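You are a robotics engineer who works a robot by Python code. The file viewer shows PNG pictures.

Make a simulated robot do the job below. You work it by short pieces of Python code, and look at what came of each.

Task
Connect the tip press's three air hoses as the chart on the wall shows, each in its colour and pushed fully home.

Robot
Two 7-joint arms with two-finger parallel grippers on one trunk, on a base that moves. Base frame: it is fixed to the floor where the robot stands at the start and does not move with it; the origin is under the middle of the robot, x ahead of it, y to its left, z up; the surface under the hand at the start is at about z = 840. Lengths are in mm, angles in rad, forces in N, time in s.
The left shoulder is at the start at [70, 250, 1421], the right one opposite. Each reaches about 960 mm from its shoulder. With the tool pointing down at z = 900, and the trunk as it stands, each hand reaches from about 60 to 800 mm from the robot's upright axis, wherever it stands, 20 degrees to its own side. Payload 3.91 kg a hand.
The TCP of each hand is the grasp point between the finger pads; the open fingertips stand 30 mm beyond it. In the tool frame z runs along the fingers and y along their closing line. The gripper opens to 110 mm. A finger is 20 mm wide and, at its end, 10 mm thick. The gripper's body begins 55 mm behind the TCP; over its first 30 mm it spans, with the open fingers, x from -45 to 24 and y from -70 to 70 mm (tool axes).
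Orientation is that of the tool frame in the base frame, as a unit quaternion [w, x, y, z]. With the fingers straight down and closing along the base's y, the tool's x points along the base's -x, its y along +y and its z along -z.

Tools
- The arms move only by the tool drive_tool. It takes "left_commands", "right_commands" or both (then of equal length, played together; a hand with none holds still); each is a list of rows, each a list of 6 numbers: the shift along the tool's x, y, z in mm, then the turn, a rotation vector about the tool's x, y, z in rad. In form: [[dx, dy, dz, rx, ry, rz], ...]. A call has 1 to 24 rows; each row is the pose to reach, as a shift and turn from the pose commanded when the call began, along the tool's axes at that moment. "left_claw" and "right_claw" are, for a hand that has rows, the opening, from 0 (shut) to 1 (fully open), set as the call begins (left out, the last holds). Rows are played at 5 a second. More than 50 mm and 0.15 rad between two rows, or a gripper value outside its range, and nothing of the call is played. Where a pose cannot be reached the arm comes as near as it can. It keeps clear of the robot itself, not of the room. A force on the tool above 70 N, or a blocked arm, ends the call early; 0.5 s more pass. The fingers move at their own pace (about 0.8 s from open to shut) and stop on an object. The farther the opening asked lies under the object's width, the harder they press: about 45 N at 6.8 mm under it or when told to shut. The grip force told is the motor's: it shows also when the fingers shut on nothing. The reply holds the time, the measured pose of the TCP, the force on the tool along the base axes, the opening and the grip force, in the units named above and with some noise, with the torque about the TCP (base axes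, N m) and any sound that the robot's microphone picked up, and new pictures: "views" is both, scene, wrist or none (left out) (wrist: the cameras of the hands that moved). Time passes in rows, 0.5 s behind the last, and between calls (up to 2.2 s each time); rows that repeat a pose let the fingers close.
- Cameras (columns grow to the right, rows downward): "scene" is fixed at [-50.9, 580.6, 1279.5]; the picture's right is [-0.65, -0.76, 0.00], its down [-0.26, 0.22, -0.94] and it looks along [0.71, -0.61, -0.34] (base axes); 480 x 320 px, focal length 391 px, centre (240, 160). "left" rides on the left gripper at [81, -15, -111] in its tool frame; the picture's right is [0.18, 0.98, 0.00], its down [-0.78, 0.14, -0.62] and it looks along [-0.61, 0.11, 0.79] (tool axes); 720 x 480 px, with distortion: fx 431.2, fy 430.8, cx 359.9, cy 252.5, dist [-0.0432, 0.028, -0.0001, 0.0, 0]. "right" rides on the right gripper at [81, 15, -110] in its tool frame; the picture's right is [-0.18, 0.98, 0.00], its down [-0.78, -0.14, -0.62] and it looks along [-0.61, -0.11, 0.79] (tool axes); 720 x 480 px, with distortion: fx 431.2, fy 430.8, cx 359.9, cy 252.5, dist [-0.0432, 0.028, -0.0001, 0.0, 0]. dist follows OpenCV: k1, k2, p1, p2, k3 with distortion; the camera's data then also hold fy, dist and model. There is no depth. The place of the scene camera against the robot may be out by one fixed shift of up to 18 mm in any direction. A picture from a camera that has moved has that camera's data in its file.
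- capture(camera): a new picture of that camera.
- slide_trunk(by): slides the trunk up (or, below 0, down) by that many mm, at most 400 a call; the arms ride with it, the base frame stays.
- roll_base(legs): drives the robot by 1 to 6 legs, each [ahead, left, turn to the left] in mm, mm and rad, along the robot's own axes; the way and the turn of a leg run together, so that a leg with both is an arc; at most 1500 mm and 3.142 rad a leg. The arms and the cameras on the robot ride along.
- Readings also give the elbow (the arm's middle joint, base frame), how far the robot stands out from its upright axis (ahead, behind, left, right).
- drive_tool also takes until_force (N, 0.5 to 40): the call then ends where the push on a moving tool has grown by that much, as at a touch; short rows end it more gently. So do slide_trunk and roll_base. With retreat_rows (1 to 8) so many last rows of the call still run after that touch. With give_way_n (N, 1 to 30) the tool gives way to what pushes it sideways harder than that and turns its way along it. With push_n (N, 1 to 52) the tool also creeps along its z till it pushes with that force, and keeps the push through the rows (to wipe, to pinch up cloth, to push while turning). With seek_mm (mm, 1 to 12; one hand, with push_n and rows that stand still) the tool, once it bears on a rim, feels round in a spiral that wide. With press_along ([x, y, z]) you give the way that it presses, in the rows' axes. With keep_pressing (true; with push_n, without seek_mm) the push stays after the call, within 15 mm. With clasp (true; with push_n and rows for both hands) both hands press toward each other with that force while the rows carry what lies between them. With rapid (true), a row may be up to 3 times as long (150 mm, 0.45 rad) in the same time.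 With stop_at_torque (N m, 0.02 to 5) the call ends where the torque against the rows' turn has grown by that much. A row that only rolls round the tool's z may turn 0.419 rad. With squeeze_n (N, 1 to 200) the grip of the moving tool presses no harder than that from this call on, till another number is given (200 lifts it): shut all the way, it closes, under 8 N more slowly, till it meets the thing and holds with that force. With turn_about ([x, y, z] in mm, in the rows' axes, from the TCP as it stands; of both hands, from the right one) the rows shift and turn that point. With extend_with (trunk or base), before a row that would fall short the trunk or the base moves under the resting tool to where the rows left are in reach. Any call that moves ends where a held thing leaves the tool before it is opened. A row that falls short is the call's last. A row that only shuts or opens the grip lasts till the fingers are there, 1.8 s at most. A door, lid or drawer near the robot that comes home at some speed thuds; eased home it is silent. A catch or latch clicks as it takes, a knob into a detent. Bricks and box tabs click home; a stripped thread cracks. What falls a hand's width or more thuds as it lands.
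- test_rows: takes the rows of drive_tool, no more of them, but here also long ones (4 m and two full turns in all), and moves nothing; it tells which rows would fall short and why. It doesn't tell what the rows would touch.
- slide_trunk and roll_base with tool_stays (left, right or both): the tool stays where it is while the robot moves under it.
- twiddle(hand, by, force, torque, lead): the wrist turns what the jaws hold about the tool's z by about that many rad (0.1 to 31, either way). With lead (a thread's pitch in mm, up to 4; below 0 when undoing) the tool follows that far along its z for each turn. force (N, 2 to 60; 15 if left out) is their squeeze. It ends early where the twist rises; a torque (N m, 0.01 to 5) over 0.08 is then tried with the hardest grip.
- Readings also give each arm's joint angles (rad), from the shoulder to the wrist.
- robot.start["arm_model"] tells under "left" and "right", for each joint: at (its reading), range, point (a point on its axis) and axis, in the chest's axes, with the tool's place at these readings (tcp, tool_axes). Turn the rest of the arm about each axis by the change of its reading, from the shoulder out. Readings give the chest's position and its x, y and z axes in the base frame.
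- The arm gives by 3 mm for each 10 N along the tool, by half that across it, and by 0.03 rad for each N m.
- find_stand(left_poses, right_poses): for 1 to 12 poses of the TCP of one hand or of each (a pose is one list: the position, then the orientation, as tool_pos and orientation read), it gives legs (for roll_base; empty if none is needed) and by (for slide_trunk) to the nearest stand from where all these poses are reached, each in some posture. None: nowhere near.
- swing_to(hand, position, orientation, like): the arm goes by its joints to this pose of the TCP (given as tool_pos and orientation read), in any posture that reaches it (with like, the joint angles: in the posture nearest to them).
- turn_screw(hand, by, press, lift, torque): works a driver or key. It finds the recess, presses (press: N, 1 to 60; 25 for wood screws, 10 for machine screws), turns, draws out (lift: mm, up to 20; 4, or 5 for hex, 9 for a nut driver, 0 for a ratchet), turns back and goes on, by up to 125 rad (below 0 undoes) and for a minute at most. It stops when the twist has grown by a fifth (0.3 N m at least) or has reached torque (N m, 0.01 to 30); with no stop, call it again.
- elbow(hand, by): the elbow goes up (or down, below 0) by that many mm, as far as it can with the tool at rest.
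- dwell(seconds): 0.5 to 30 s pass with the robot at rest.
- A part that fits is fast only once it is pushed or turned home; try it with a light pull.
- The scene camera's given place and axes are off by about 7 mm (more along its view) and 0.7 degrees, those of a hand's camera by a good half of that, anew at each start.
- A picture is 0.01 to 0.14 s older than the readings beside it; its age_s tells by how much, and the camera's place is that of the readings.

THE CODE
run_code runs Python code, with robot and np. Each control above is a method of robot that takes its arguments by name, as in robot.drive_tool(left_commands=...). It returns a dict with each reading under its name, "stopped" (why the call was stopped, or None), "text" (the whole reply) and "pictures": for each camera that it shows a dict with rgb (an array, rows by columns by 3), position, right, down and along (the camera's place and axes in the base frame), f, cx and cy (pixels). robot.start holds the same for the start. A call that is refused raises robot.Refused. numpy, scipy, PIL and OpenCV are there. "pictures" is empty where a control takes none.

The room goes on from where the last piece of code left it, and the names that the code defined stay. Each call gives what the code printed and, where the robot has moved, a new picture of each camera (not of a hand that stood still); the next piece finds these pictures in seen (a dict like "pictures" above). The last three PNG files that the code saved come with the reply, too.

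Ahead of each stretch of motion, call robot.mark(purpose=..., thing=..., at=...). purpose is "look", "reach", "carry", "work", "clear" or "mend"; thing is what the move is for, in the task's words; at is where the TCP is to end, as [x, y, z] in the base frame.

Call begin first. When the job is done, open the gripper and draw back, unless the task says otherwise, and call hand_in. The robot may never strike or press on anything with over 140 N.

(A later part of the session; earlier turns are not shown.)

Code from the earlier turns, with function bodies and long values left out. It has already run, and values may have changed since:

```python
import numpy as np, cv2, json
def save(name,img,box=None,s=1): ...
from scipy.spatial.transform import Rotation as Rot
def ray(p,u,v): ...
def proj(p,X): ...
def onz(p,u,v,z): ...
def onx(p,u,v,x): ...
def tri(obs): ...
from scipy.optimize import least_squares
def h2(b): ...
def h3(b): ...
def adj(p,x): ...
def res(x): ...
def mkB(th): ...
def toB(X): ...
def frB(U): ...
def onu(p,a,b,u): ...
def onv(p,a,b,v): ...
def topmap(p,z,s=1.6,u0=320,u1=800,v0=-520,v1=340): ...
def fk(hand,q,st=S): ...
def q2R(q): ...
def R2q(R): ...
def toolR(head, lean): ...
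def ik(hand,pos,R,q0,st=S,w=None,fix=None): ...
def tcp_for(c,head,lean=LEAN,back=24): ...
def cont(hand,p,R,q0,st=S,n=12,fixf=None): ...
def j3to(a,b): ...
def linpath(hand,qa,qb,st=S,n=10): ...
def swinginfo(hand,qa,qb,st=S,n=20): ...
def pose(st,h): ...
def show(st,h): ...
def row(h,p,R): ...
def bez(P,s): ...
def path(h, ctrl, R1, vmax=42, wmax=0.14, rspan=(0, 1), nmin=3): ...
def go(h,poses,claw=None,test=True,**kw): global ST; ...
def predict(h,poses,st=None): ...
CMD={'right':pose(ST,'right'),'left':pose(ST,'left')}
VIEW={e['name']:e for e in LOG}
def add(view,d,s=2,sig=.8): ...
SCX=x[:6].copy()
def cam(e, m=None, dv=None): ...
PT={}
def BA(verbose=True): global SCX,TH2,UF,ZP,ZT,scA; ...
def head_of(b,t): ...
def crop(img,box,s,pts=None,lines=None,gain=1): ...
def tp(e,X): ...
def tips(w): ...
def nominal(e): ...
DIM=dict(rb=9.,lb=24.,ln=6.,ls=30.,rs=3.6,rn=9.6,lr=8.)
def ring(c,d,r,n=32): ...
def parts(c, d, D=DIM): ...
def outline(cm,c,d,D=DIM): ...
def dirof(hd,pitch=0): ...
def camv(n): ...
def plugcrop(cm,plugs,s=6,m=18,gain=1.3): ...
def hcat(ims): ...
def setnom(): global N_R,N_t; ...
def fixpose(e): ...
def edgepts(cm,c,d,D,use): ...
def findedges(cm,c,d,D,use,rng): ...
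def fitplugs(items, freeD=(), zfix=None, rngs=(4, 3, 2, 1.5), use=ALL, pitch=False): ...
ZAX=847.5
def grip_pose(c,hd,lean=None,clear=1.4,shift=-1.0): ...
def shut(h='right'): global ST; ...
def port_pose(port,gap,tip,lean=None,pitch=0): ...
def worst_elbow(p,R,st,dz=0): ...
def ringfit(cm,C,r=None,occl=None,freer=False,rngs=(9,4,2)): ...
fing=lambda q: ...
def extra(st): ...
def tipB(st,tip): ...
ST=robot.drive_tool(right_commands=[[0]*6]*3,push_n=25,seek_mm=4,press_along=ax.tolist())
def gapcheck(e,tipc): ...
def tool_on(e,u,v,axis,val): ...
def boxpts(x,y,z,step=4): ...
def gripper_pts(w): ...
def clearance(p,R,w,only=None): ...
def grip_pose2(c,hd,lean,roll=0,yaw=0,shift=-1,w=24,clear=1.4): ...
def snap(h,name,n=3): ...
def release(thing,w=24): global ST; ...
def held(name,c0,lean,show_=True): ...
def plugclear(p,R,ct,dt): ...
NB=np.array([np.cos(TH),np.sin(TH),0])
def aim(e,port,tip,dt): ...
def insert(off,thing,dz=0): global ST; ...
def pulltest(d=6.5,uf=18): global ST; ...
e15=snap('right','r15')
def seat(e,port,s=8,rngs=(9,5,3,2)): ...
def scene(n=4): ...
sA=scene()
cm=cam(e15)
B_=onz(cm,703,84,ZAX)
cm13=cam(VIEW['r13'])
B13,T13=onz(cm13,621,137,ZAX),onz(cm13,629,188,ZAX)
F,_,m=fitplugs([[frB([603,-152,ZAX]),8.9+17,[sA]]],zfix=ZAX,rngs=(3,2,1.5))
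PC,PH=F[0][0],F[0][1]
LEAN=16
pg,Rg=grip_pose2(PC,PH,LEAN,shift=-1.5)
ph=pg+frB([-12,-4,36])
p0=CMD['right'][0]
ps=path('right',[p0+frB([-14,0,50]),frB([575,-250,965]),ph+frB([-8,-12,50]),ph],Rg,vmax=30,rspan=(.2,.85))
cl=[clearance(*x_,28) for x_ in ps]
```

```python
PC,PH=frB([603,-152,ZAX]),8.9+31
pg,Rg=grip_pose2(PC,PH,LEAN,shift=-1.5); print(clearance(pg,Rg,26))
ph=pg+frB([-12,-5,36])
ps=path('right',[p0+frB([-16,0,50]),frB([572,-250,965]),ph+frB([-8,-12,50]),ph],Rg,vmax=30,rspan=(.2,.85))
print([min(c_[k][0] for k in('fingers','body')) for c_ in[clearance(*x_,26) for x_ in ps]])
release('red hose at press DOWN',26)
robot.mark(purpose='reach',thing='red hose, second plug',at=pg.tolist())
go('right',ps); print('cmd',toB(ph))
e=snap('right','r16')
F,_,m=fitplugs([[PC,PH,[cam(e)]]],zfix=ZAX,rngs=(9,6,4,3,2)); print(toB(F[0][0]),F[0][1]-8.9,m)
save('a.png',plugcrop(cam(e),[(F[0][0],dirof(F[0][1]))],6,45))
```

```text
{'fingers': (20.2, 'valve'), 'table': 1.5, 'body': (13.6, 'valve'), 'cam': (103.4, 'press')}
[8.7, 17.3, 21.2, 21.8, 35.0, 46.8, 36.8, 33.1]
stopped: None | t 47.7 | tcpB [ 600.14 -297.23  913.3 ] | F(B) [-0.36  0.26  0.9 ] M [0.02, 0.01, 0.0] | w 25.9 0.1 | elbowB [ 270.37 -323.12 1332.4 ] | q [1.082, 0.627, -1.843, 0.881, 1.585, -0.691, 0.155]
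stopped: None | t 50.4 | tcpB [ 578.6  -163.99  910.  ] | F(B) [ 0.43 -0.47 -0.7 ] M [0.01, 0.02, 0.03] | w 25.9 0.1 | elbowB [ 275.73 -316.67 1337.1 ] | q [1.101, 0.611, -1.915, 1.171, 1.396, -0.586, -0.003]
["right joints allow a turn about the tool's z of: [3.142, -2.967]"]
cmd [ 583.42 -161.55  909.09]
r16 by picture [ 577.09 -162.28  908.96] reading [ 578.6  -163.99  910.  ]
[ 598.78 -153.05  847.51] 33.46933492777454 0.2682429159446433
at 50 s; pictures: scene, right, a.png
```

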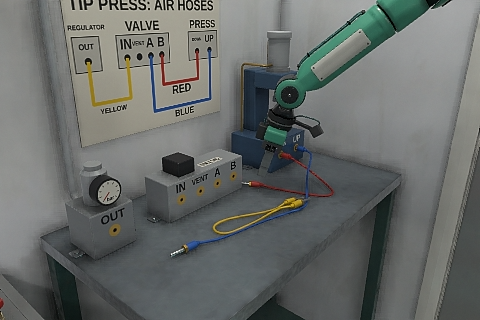

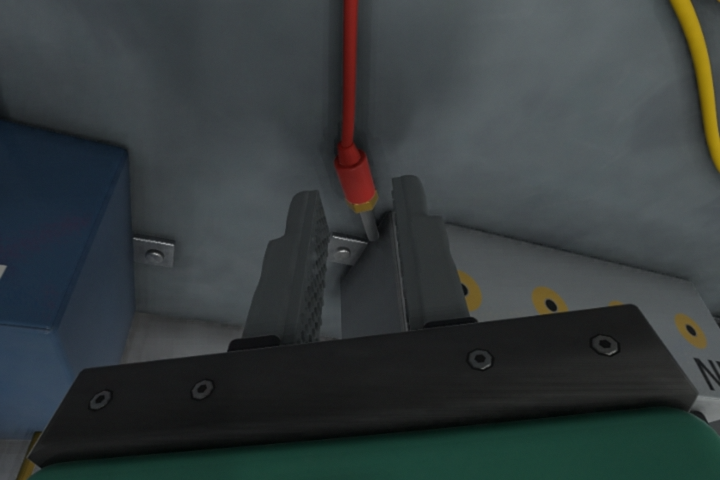

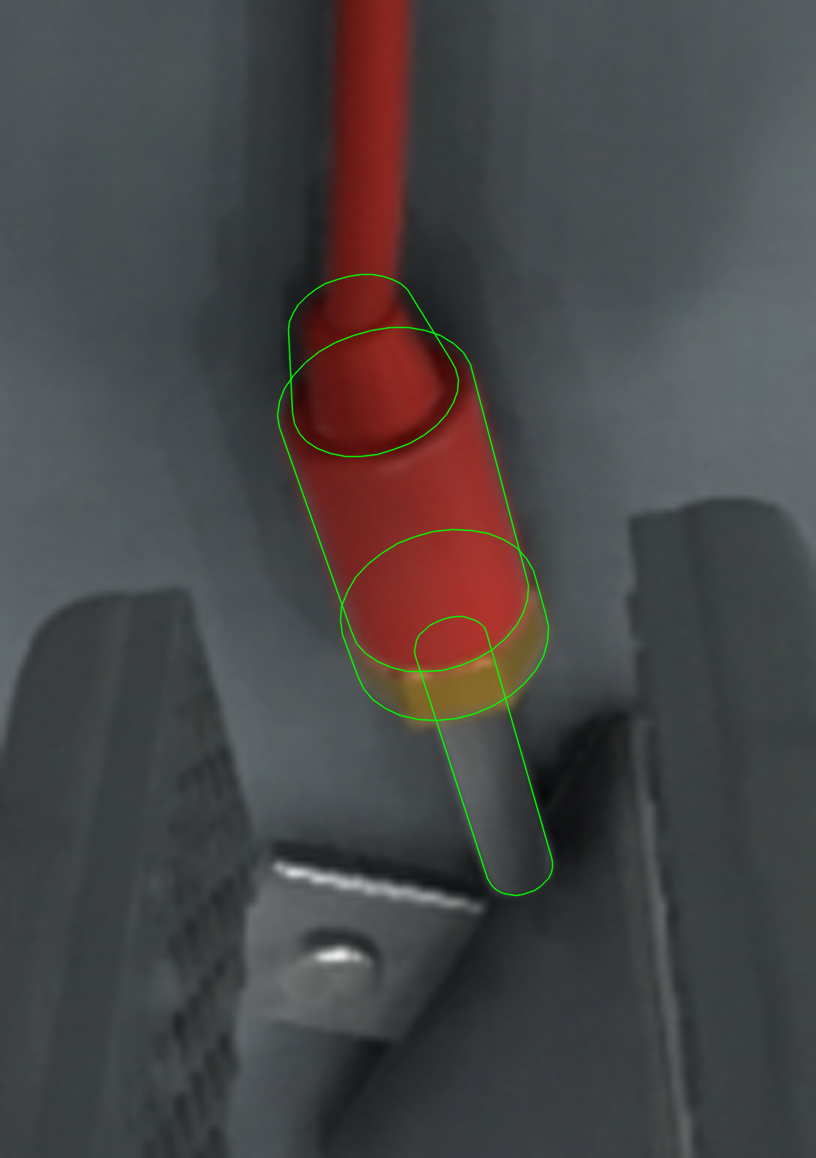

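```python
for k in('A','IN'): C_,r,n,_=ringfit(cam(e),PT[k],freer=True,occl=(lambda q:q[:,1]>np.interp(q[:,0],[84,635],[369,304])-3) if k=='A' else None,rngs=(6,3,2)); print(k,toB(C_),r,n)
def descend(e,PC,PH,lean,name,roll=0,yaw=0,shift=-1.5,w=26,side=0):
    pg,Rg=grip_pose2(PC,PH,lean,roll,yaw,shift,w); pg=pg+Rg[:,1]*side
    Rc=CMD['right'][1]; err=Rot.from_matrix(Rc.T@e['pose'][1]).as_rotvec(); print('rot err',err*1000)
    CMD['right']=(e['pose'][0],Rc if np.linalg.norm(err)<.006 else e['pose'][1])
    ps=path('right',[pg+[0,0,20],pg+[0,0,-.5]],Rg,vmax=16,rspan=(0,.6))
    print(clearance(*ps[-1],w)); go('right',ps); print('cmd',toB(pg))
    e=snap('right',name)
    F,_,m=fitplugs([[PC,PH,[cam(e)]]],zfix=ZAX,rngs=(8,5,3,2),use=('stem','front','rear','tip')); ct=e['pose'][1].T@(F[0][0]-e['pose'][0]); want=Rg.T@(PC-pg)
    print(toB(F[0][0]),F[0][1]-8.9,m,'in tool',ct,'want',want)
    save('b.png',plugcrop(cam(e),[(F[0][0],dirof(F[0][1]))],6,45))
    return e,ct,want
PC,PH=F[0][0],F[0][1]
e,ct,want=descend(e,PC,PH,LEAN,'r17',side=-.5)
if np.all(np.abs(ct-want)<[2.5,3,1.3]):
    shut(); e,HC,HD,HT=held('r18',np.array([ct[0],0,ct[2]]),LEAN)
```

```text
A [621.44 -33.05 883.7 ] 12.038850750192188 42
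IN [621.58  80.09 883.32] 11.909557365329867 72
rot err [4.19 0.86 1.25]
{'fingers': (25.0, 'valve'), 'table': 1.0, 'body': (17.0, 'valve'), 'cam': (102.8, 'press')}
stopped: None | t 51.7 | tcpB [ 592.92 -159.15  872.5 ] | F(B) [-0.18  0.13  0.3 ] M [0.02, 0.04, 0.03] | w 25.9 0.1 | elbowB [ 284.89 -285.31 1304.1 ] | q [1.019, 0.518, -1.859, 0.979, 1.503, -0.565, -0.208]
["right joints allow a turn about the tool's z of: [3.142, -2.618]"]
cmd [ 591.68 -158.34  873.1 ]
r17 by picture [ 591.09 -158.62  871.48] reading [ 592.92 -159.15  872.5 ]
[ 598.11 -154.13  847.5 ] 33.59544250817346 0.29206989713416454 in tool [-1.33  0.04 25.35] want [-1.44  0.5  27.04]
at 52 s; pictures: scene, right, b.png
```

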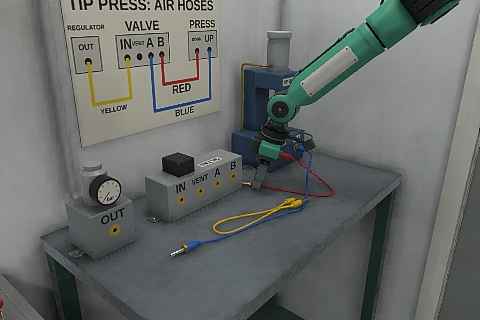

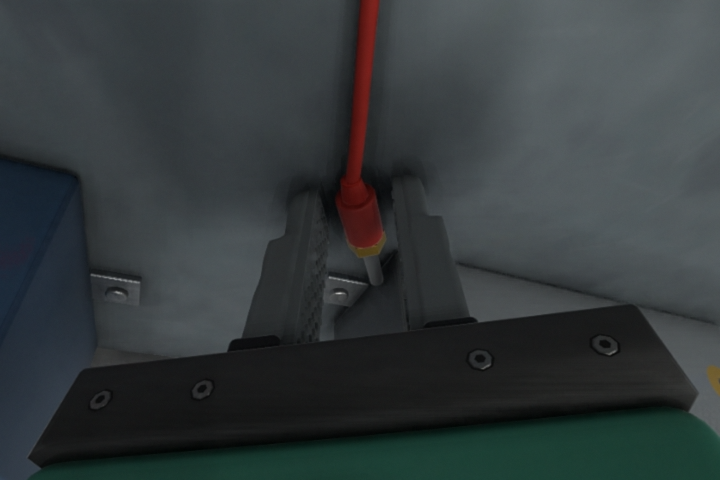

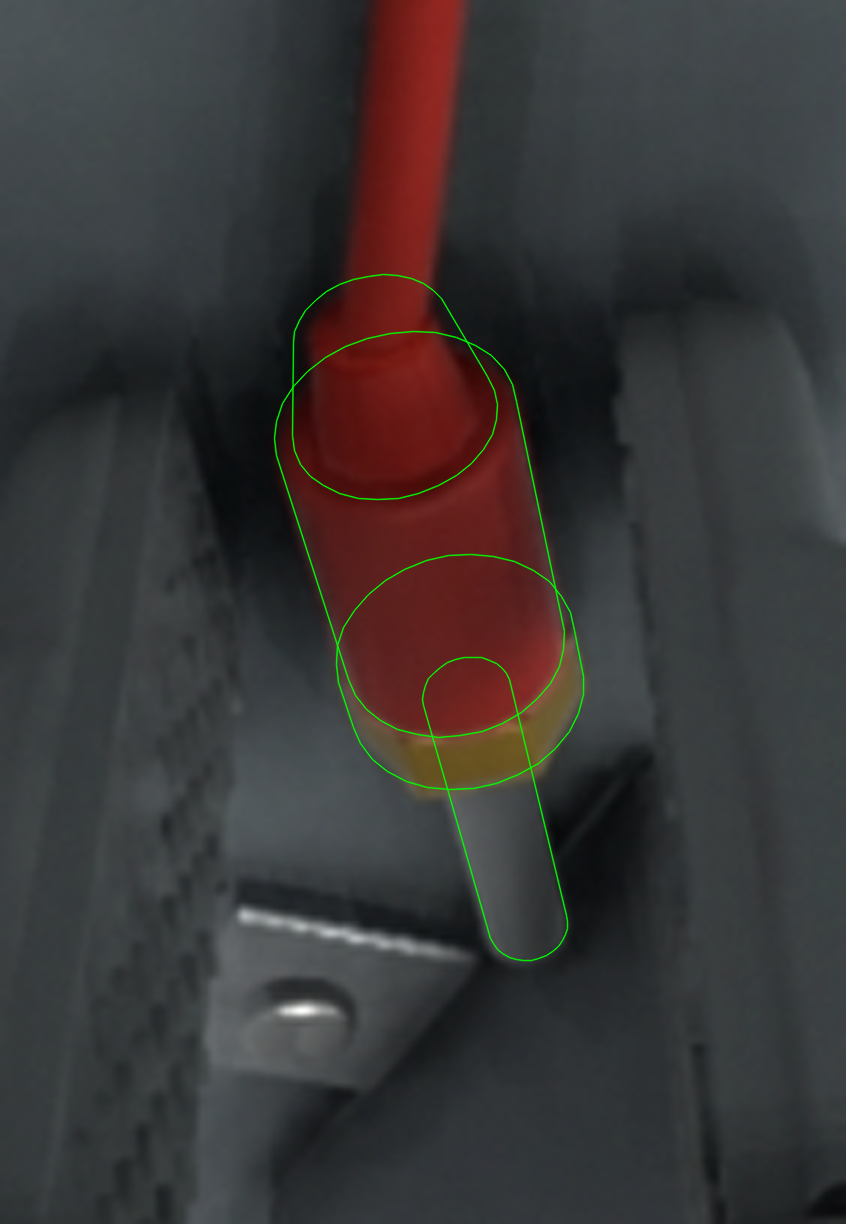

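```python
shut(); assert 12<ST['right_width']<15
e,HC,HD,HT=held('r18',np.array([ct[0],0,26.]),LEAN,show_=False)
CMD['right']=(e['pose'][0],CMD['right'][1]); p0=CMD['right'][0]
PORT=frB([621.2,-90.6,884.2])
p,R=port_pose(PORT,16,HT,lean=LEAN); print(toB(p))
ps=path('right',[p0+frB([-22,-12,22]),frB([548,-150,912]),frB([540,-100,910]),p],R,vmax=22,rspan=(.1,.85))
for x_ in ps: print(toB(x_[0]).round(),clearance(*x_,13.3),plugclear(*x_,HC,HD))
assert min(plugclear(*x_,HC,HD) for x_ in ps[1:])>8
robot.mark(purpose='carry',thing='red hose, second plug, to valve B',at=p.tolist())
go('right',ps)
e,HC2,HD2,HT2=held('r19',HC,LEAN)
C,off=aim(e,PORT,HT2,HD2)
```

```text
stopped: None | t 52.2 | tcpB [ 592.13 -159.63  872.  ] | F(B) [0.21 0.07 0.9 ] M [-0.01, 0.04, 0.0] | w 13.5 44.9 | elbowB [ 284.89 -285.31 1304.1 ] | q [1.019, 0.52, -1.859, 0.981, 1.503, -0.567, -0.208]
r18 by picture [ 591.61 -158.53  871.66] reading [ 592.13 -159.63  872.  ]
held: centre [-1.71 -0.13 25.99] pitch up -2.87 yaw -0.79 tip [-45.36  -0.77  40.91] res 0.26
[550.33 -89.71 911.02]
[ 585. -161.  878.] {'fingers': (31.7, 'valve'), 'table': 6.5, 'body': (25.8, 'valve'), 'cam': (108.9, 'press')} 4.5
[ 573. -160.  890.] {'fingers': (41.0, 'valve'), 'table': 18.0, 'body': (40.3, 'valve'), 'cam': (130.8, 'press')} 8.5
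[ 560. -150.  900.] {'fingers': (48.1, 'valve'), 'table': 28.1, 'body': (52.0, 'valve'), 'cam': (154.6, 'valve')} 10.9
[ 552. -134.  906.] {'fingers': (52.1, 'valve'), 'table': 34.4, 'body': (59.5, 'valve'), 'cam': (160.7, 'valve')} 16.3
[ 547. -116.  909.] {'fingers': (56.0, 'valve'), 'table': 37.7, 'body': (64.6, 'valve'), 'cam': (165.4, 'valve')} 20.2
[547. -98. 911.] {'fingers': (57.3, 'valve'), 'table': 39.0, 'body': (66.4, 'valve'), 'cam': (167.0, 'valve')} 20.5
[550. -90. 911.] {'fingers': (53.8, 'valve'), 'table': 39.4, 'body': (64.2, 'valve'), 'cam': (163.8, 'valve')} 16.9
stopped: None | t 54.1 | tcpB [548.9  -91.22 911.5 ] | F(B) [-0.41 -0.04 -0.3 ] M [0.0, -0.01, 0.02] | w 13.5 44.3 | elbowB [ 284.09 -301.38 1319.4 ] | q [1.063, 0.562, -1.883, 1.374, 0.88, -0.778, 1.049]
["right joints allow a turn about the tool's z of: [3.142, -4.363]"]
r19 by picture [551.   -89.69 912.18] reading [548.9  -91.22 911.5 ]
held: centre [-2.79  0.05 25.95] pitch up 1.81 yaw -0.2 tip [-47.52  -0.11  37.26] res 0.28
port [621.2  -89.99 886.01] n 26 port - tip [14.16 -0.33 -3.67] plug yaw,pitch [0.01 2.04]
at 55 s; pictures: scene, right, a.png, b.png
```

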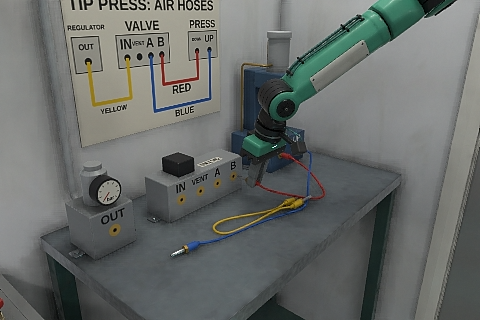

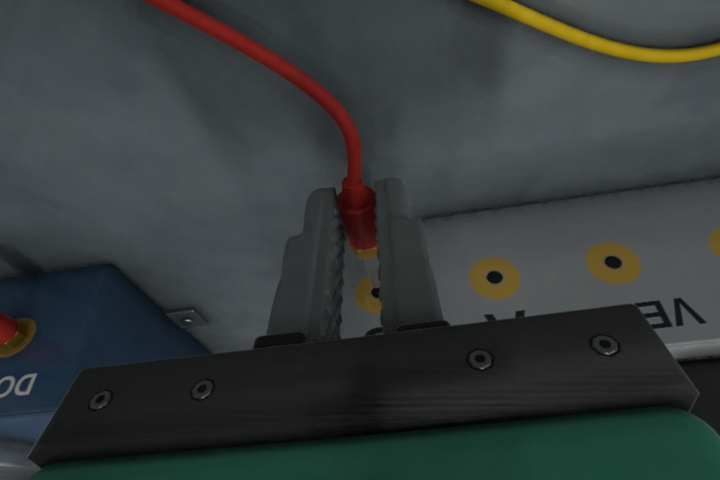

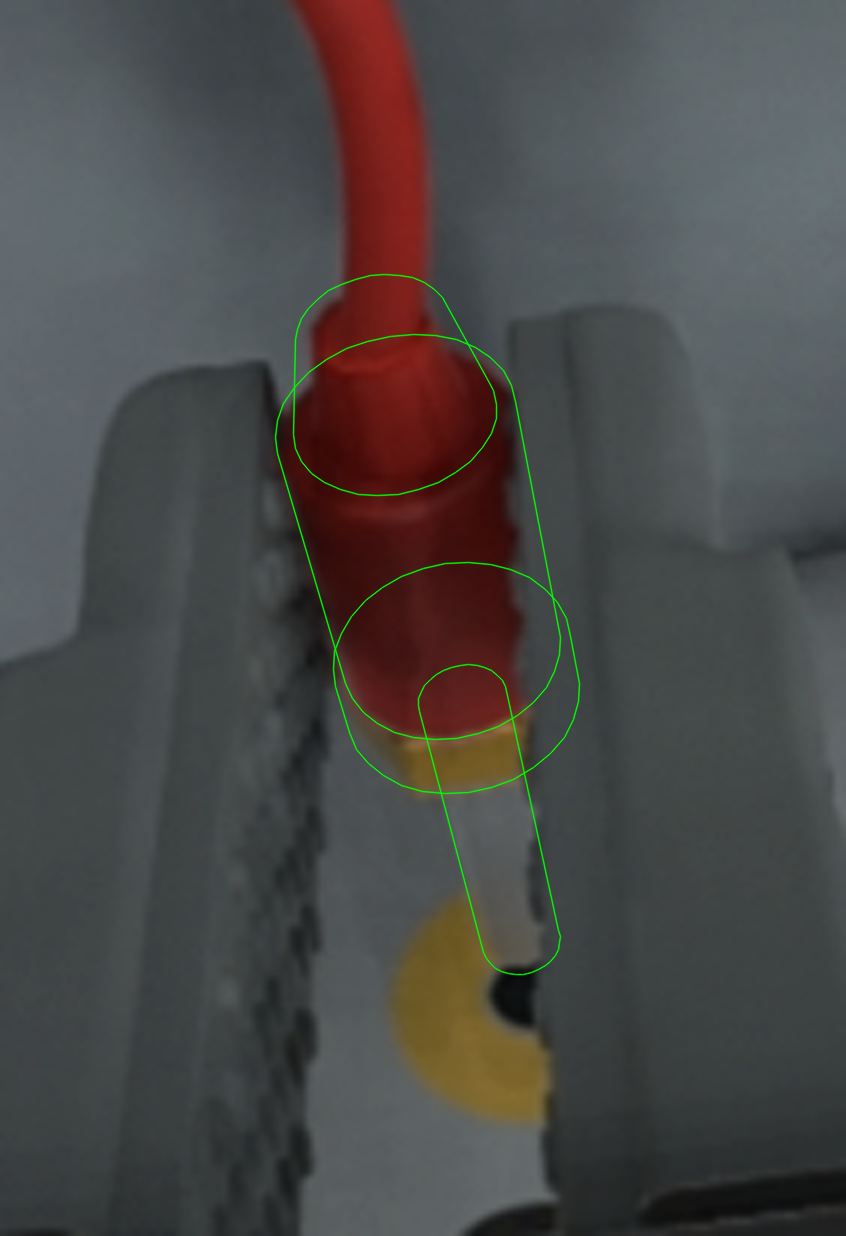

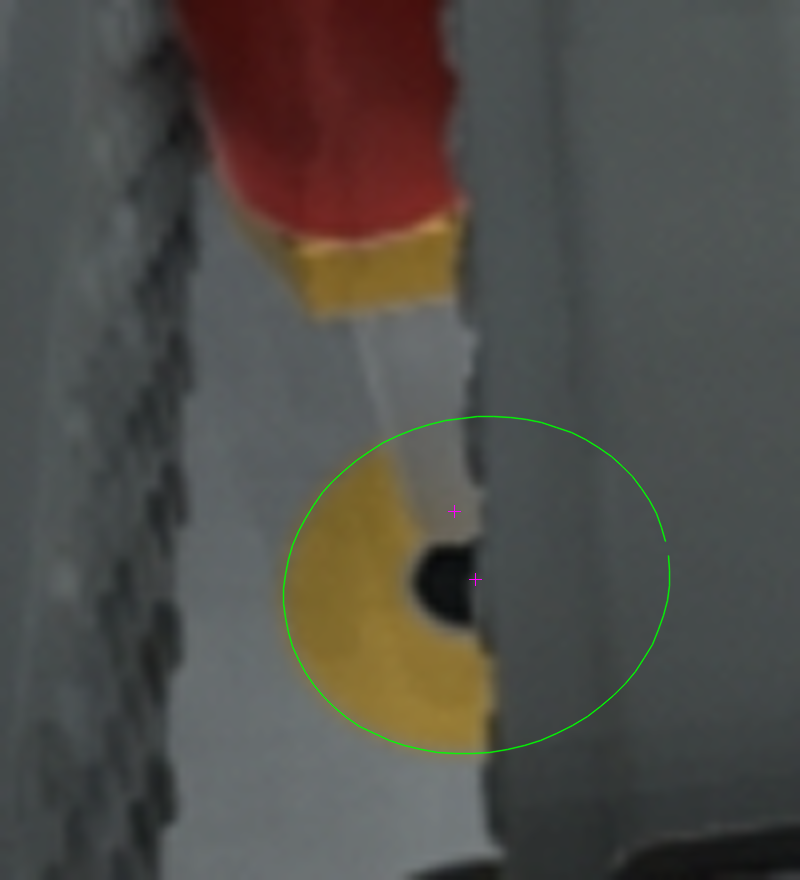

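```python
ims=[crop(VIEW[n]['pic']['rgb'],(335,165,405,315),7,gain=1.7) for n in('r17','r18','r19')]
im=hcat(ims).copy()
for yy in(210,250,260,280,290): cv2.line(im,(0,int((yy-165+.5)*7)),(im.shape[1],int((yy-165+.5)*7)),(0,255,0),1)
save('a.png',im)
l=np.radians(LEAN); tipn=np.array([-1.5,0,25.7])+46.15*np.array([-np.cos(l),0,np.sin(l)]); print(tipn, proj(cam(e),e['pose'][0]+e['pose'][1]@tipn))
for k in('A','VENT'): C_,r,n,_=ringfit(cam(e),PT[k],freer=True,rngs=(6,3,2)); print(k,toB(C_),r,n)
print(toB(C-(e['pose'][0]+e['pose'][1]@tipn)))
```

```text
[-45.86   0.    38.42] [375.97 279.06]
A [621.44 -33.68 885.84] 11.867678838322618 72
VENT [621.55  21.92 885.71] 11.911974551815488 72
[15.43 -0.43 -2.1 ]
at 55 s; pictures: a.png
```

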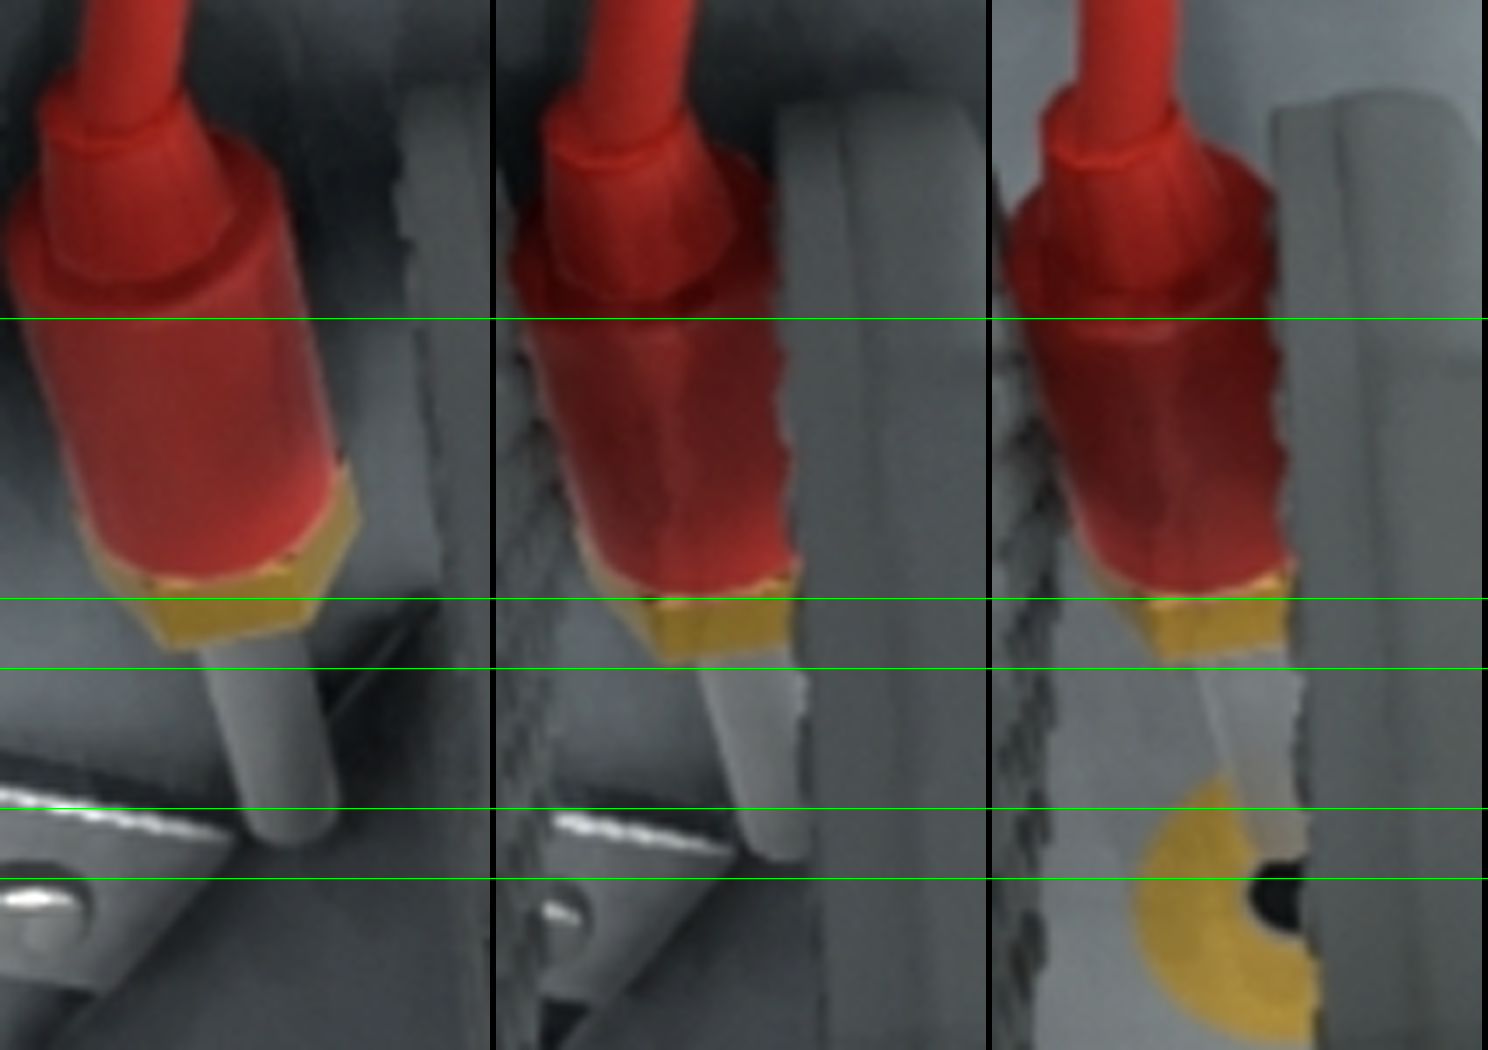

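```python
insert(np.array([15.0,-0.4,-2.1]),'red hose, second plug, into valve B')
e=snap('right','r20')
ok='snap' in ST['text']
if ok:
    robot.mark(purpose='work',thing='red hose at valve B, light pull check',at=(CMD['right'][0]-NB*6).tolist())
    pulltest(); e=snap('right','r21')
save('a.png',hcat([crop(VIEW[n]['pic']['rgb'],(320,160,410,300),8,gain=1.5) for n in(('r20','r21') if ok else('r20',))]))
sA=scene(); save('b.png',topmap(sA,846))
```

```text
stopped: None | t 56.0 | tcpB [561.81 -90.81 909.  ] | F(B) [ 0.15 -0.33  0.3 ] M [0.0, 0.04, 0.0] | w 13.5 44.7 | elbowB [ 285.11 -292.33 1321.1 ] | q [1.072, 0.538, -1.894, 1.325, 0.916, -0.759, 1.021]
["right joints allow a turn about the tool's z of: [3.142, -4.363]"]
stopped: stopped in row 2 (right hand): it sank and bears again, or is held from two sides; the commanded pose is now the measured one | t 62.9 | tcpB [597.41 -91.02 911.2 ] | F(B) [-5.81 -0.91  0.5 ] M [-0.05, 0.0, -0.04] | w 13.5 44.9 | elbowB [ 311.47 -261.03 1318.1 ] | q [1.082, 0.442, -1.845, 1.122, 1.176, -0.824, 0.763]
['the right tool went since the first touch: [21.0, 3.4, 2.2]', 'heard: snap', 'stopped in row 2 (right hand): it sank and bears again, or is held from two sides; the commanded pose is now the measured one']
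went [48.51  0.2  -0.3 ] expected [45.  -0.4 -2.1]
r20 by picture [597.79 -90.99 909.68] reading [597.41 -91.02 911.2 ]
stopped: None | t 64.0 | tcpB [597.1  -91.07 910.9 ] | F(B) [10.28 -0.29 -2.9 ] M [-0.02, -0.09, -0.02] | w 13.5 44.5 | elbowB [ 308.69 -262.62 1317.2 ] | q [1.082, 0.454, -1.847, 1.145, 1.152, -0.817, 0.787]
[] moved [-0.31 -0.05 -0.3 ]
r21 by picture [597.8  -90.04 909.51] reading [597.1  -91.07 910.9 ]
at 64 s; pictures: scene, right, a.png, b.png
```

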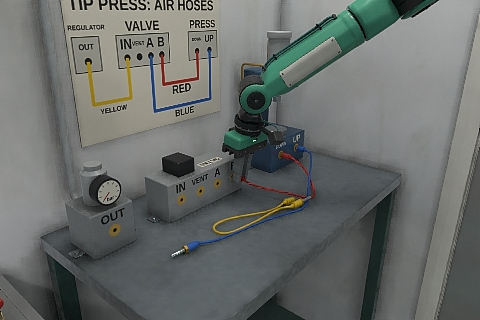

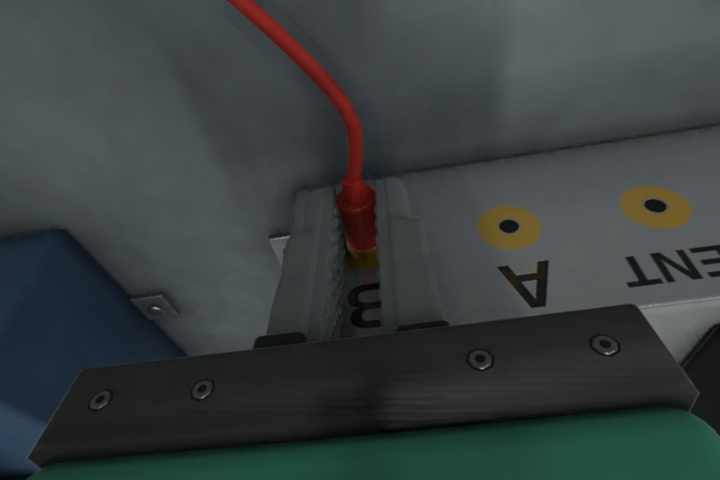

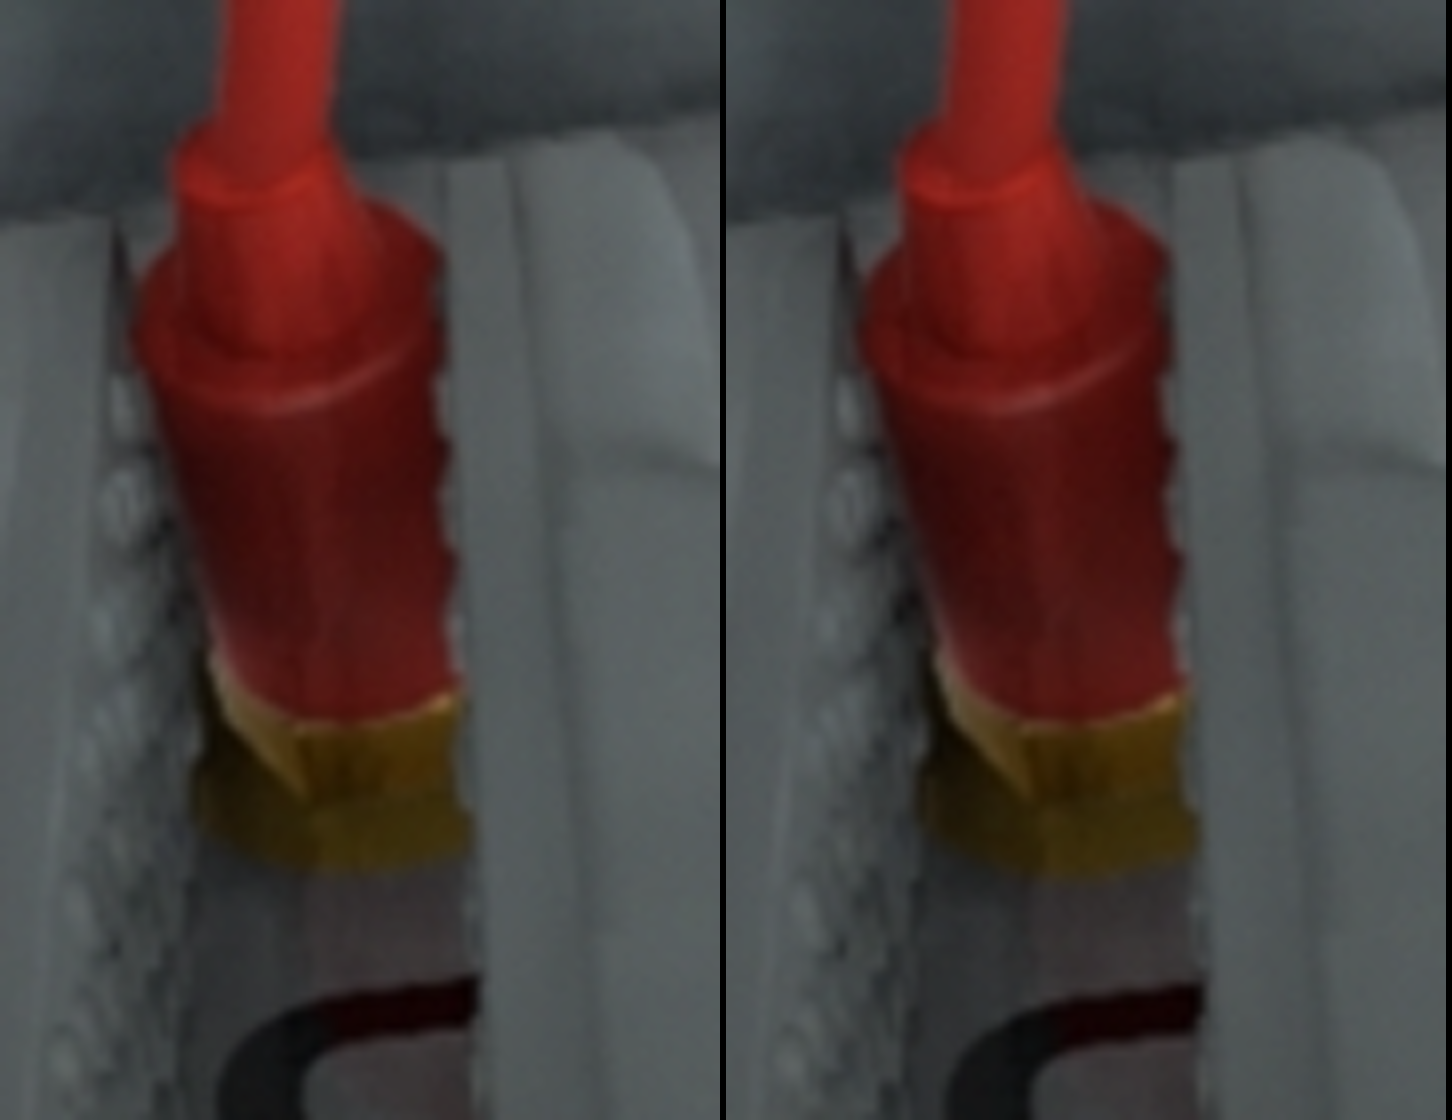

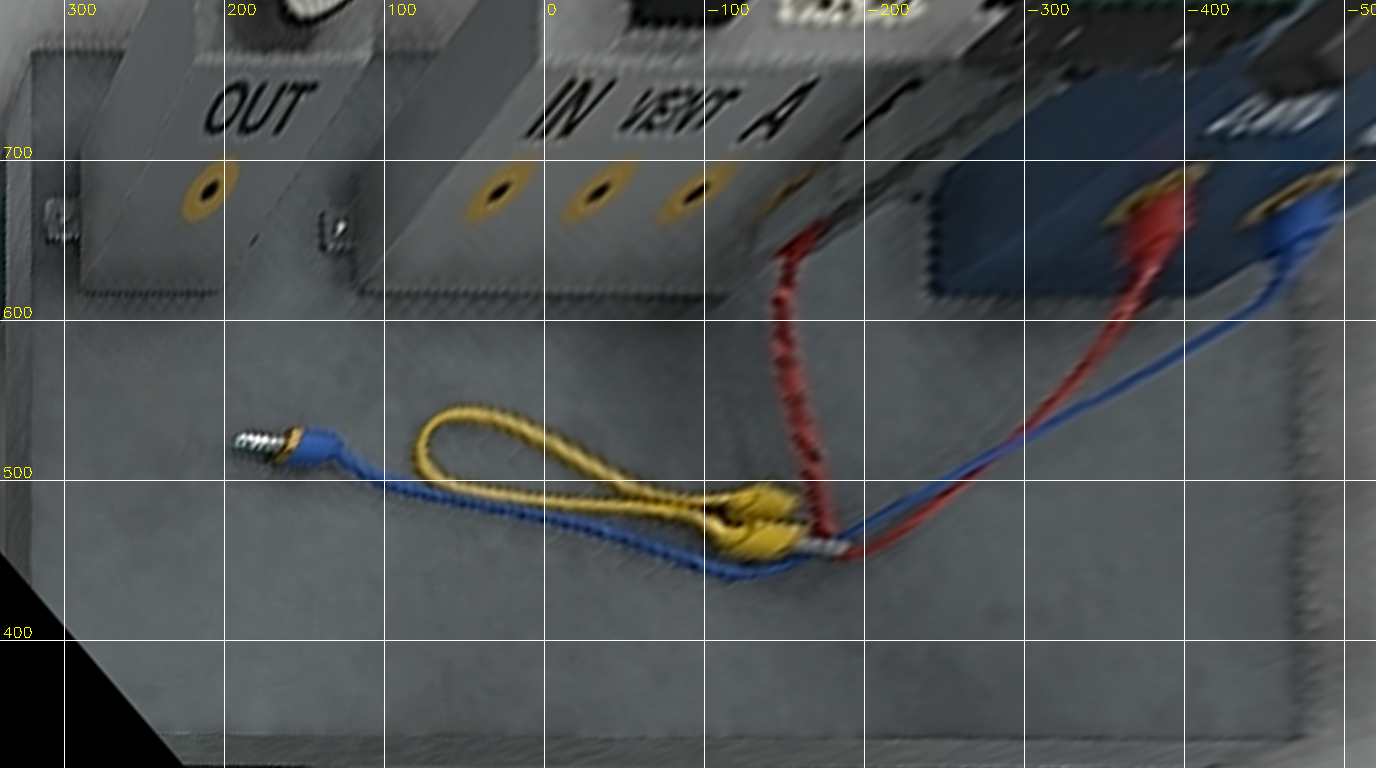

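```python
F,_,m=fitplugs([[frB([521,145,ZAX]),8.9+87,[sA]]],zfix=ZAX,rngs=(3,2,1.5)); print(toB(F[0][0]),F[0][1]-8.9,m)
save('b.png',plugcrop(sA,[(F[0][0],dirof(F[0][1]))],12,10))
PC,PH=F[0][0],F[0][1]
assert np.linalg.norm(toB(PC)[:2]-[521,145])<10 and abs(PH-8.9-87)<12
pg,Rg=grip_pose2(PC,PH,LEAN,shift=-1.5); print(clearance(pg,Rg,30))
ph=pg+frB([0,-12,36]); p0=CMD['right'][0]
ps=path('right',[p0+frB([-10,0,55]),frB([550,-10,975]),ph+frB([3,-25,45]),ph],Rg,vmax=36,rspan=(.12,.9))
cl=[clearance(*x_,30) for x_ in ps]; print([min(c_[k][0] for k in('fingers','body','cam')) for c_ in cl],len(ps))
assert min(min(c_[k][0] for k in('fingers','body','cam')) for c_ in cl)>8
release('red hose at valve B',30)
robot.mark(purpose='reach',thing='blue hose, second plug',at=pg.tolist())
go('right',ps); print('cmd',toB(ph))
e=snap('right','r22')
F,_,m=fitplugs([[PC,PH,[cam(e)]]],zfix=ZAX,rngs=(12,8,6,4,3,2)); print(toB(F[0][0]),F[0][1]-8.9,m)
save('a.png',plugcrop(cam(e),[(F[0][0],dirof(F[0][1]))],6,45))
```

```text
[519.39 149.42 847.5 ] 85.03444935365353 0.17083111255151234
{'fingers': (72.4, 'valve'), 'table': 1.5, 'body': (49.4, 'valve'), 'cam': (101.9, 'valve')}
[19.5, 26.4, 29.8, 33.4, 37.1, 41.0, 45.0, 49.3, 54.0, 59.0, 64.0, 66.1, 62.5, 57.3] 14
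stopped: None | t 65.7 | tcpB [597.68 -91.27 911.1 ] | F(B) [-0.03 -0.2   0.1 ] M [-0.01, -0.03, 0.04] | w 30.5 0.1 | elbowB [ 309.64 -261.05 1316.5 ] | q [1.079, 0.447, -1.841, 1.129, 1.164, -0.82, 0.768]
stopped: None | t 68.9 | tcpB [518.8 129.6 908. ] | F(B) [0.47 0.43 0.6 ] M [-0.02, 0.04, 0.02] | w 30.5 0.0 | elbowB [ 345.53 -183.77 1304.9 ] | q [1.08, 0.222, -1.953, 1.232, 1.382, -0.733, -0.543]
["right joints allow a turn about the tool's z of: [3.665, -2.443]"]
cmd [518.63 128.62 909.09]
r22 by picture [516.07 127.04 907.89] reading [518.8 129.6 908. ]
[514.19 148.3  847.5 ] 83.74910271155102 0.1413834027198682
at 69 s; pictures: scene, right, b.png, a.png
```

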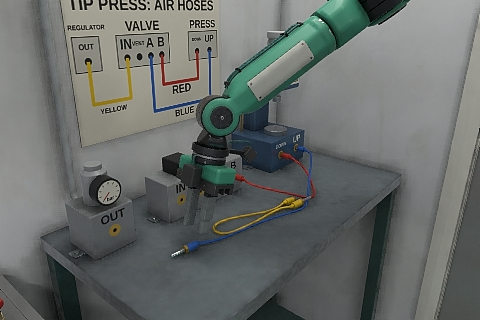

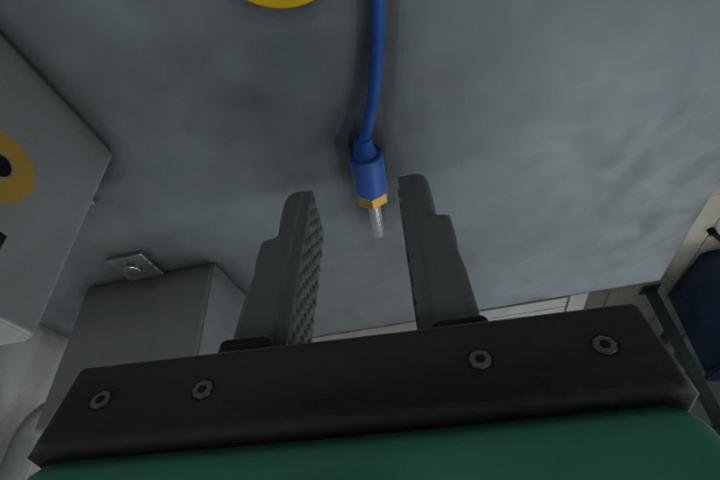

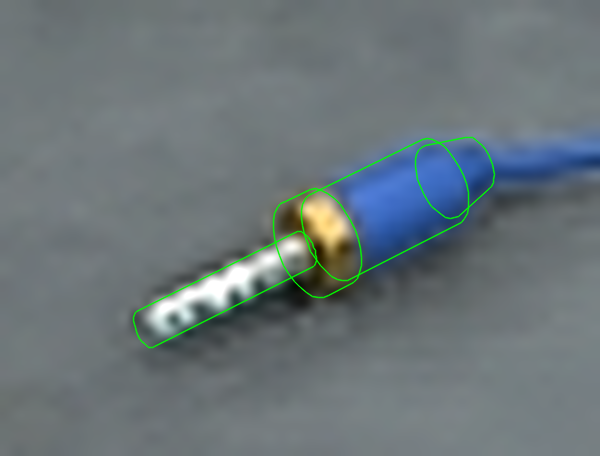

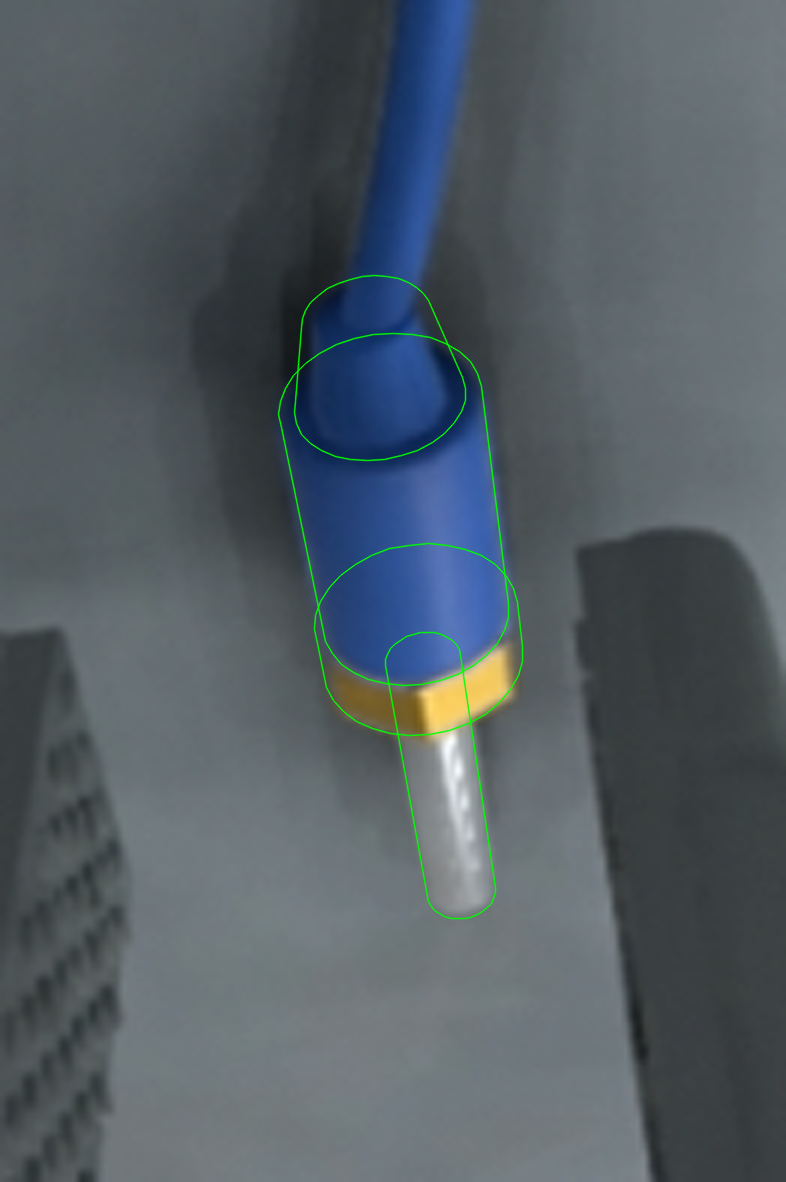

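```python
PC,PH=F[0][0],F[0][1]
e,ct,want=descend(e,PC,PH,LEAN,'r23',w=30)
def held2(name,ct,lean):
    # the plug lay level: keep that, and read only its shift along the axis from the body's front edge
    e=snap('right',name); cm=cam(e); pt,Rt=e['pose']; l=np.radians(lean); d0=np.array([-np.cos(l),0,np.sin(l)]); c0=np.array([ct[0],0,ct[2]])
    up=np.array([-np.sin(l),0,-np.cos(l)])
    un=lambda z:(pt+Rt@(c0+d0*z[0]+up*z[1]),Rt@d0); z=np.zeros(2); use=('front',)
    for rng in(7,4,2):
        tg,nn,ok=findedges(cm,*un(z),DIM,use,rng); ok&=tg[:,0]<373
        z=least_squares(lambda z:np.r_[(((proj(cm,edgepts(cm,*un(z),DIM,use)[0])-tg)*nn).sum(1))[ok]/.5,z/[1.,.7]],z,loss='soft_l1').x
    c=c0+d0*z[0]+up*z[1]; tip=c+d0*46.15; print('held: centre',c,'tip',tip,'shift',z)
    save('a.png',plugcrop(cm,[un(z)],6,45)); return e,c,d0,tip
if np.all(np.abs(ct-want)<[2.5,4,2]) and ct[2]<28.2:
    shut(); e,HC,HD,HT=held2('r24',ct,LEAN)
```

```text
rot err [-2.55  0.05 -4.82]
{'fingers': (78.0, 'valve'), 'table': 1.0, 'body': (55.0, 'valve'), 'cam': (109.0, 'valve')}
stopped: None | t 70.1 | tcpB [516.15 141.15 873.8 ] | F(B) [-0.67  0.91  0.3 ] M [-0.01, 0.0, -0.01] | w 30.5 0.0 | elbowB [ 340.98 -155.32 1283.5 ] | q [1.026, 0.161, -1.965, 1.122, 1.393, -0.696, -0.557]
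["right joints allow a turn about the tool's z of: [3.665, -2.443]"]
cmd [513.23 139.52 873.09]
r23 by picture [513.54 140.82 873.32] reading [516.15 141.15 873.8 ]
[514.04 148.51 847.49] 83.65017956438795 0.1504605891539374 in tool [-0.29  0.24 26.95] want [-1.44  0.   27.04]
stopped: None | t 70.6 | tcpB [516.51 139.57 874.6 ] | F(B) [-0.2   0.64 -0.4 ] M [0.0, 0.01, -0.02] | w 13.4 45.0 | elbowB [ 335.3  -156.66 1279.8 ] | q [1.025, 0.166, -1.965, 1.127, 1.388, -0.688, -0.555]
r24 by picture [514.43 139.52 873.27] reading [516.51 139.57 874.6 ]
held: centre [-0.82  0.   26.78] tip [-45.18   0.    39.5 ] shift [0.46 0.31]
at 71 s; pictures: scene, right, b.png, a.png
```

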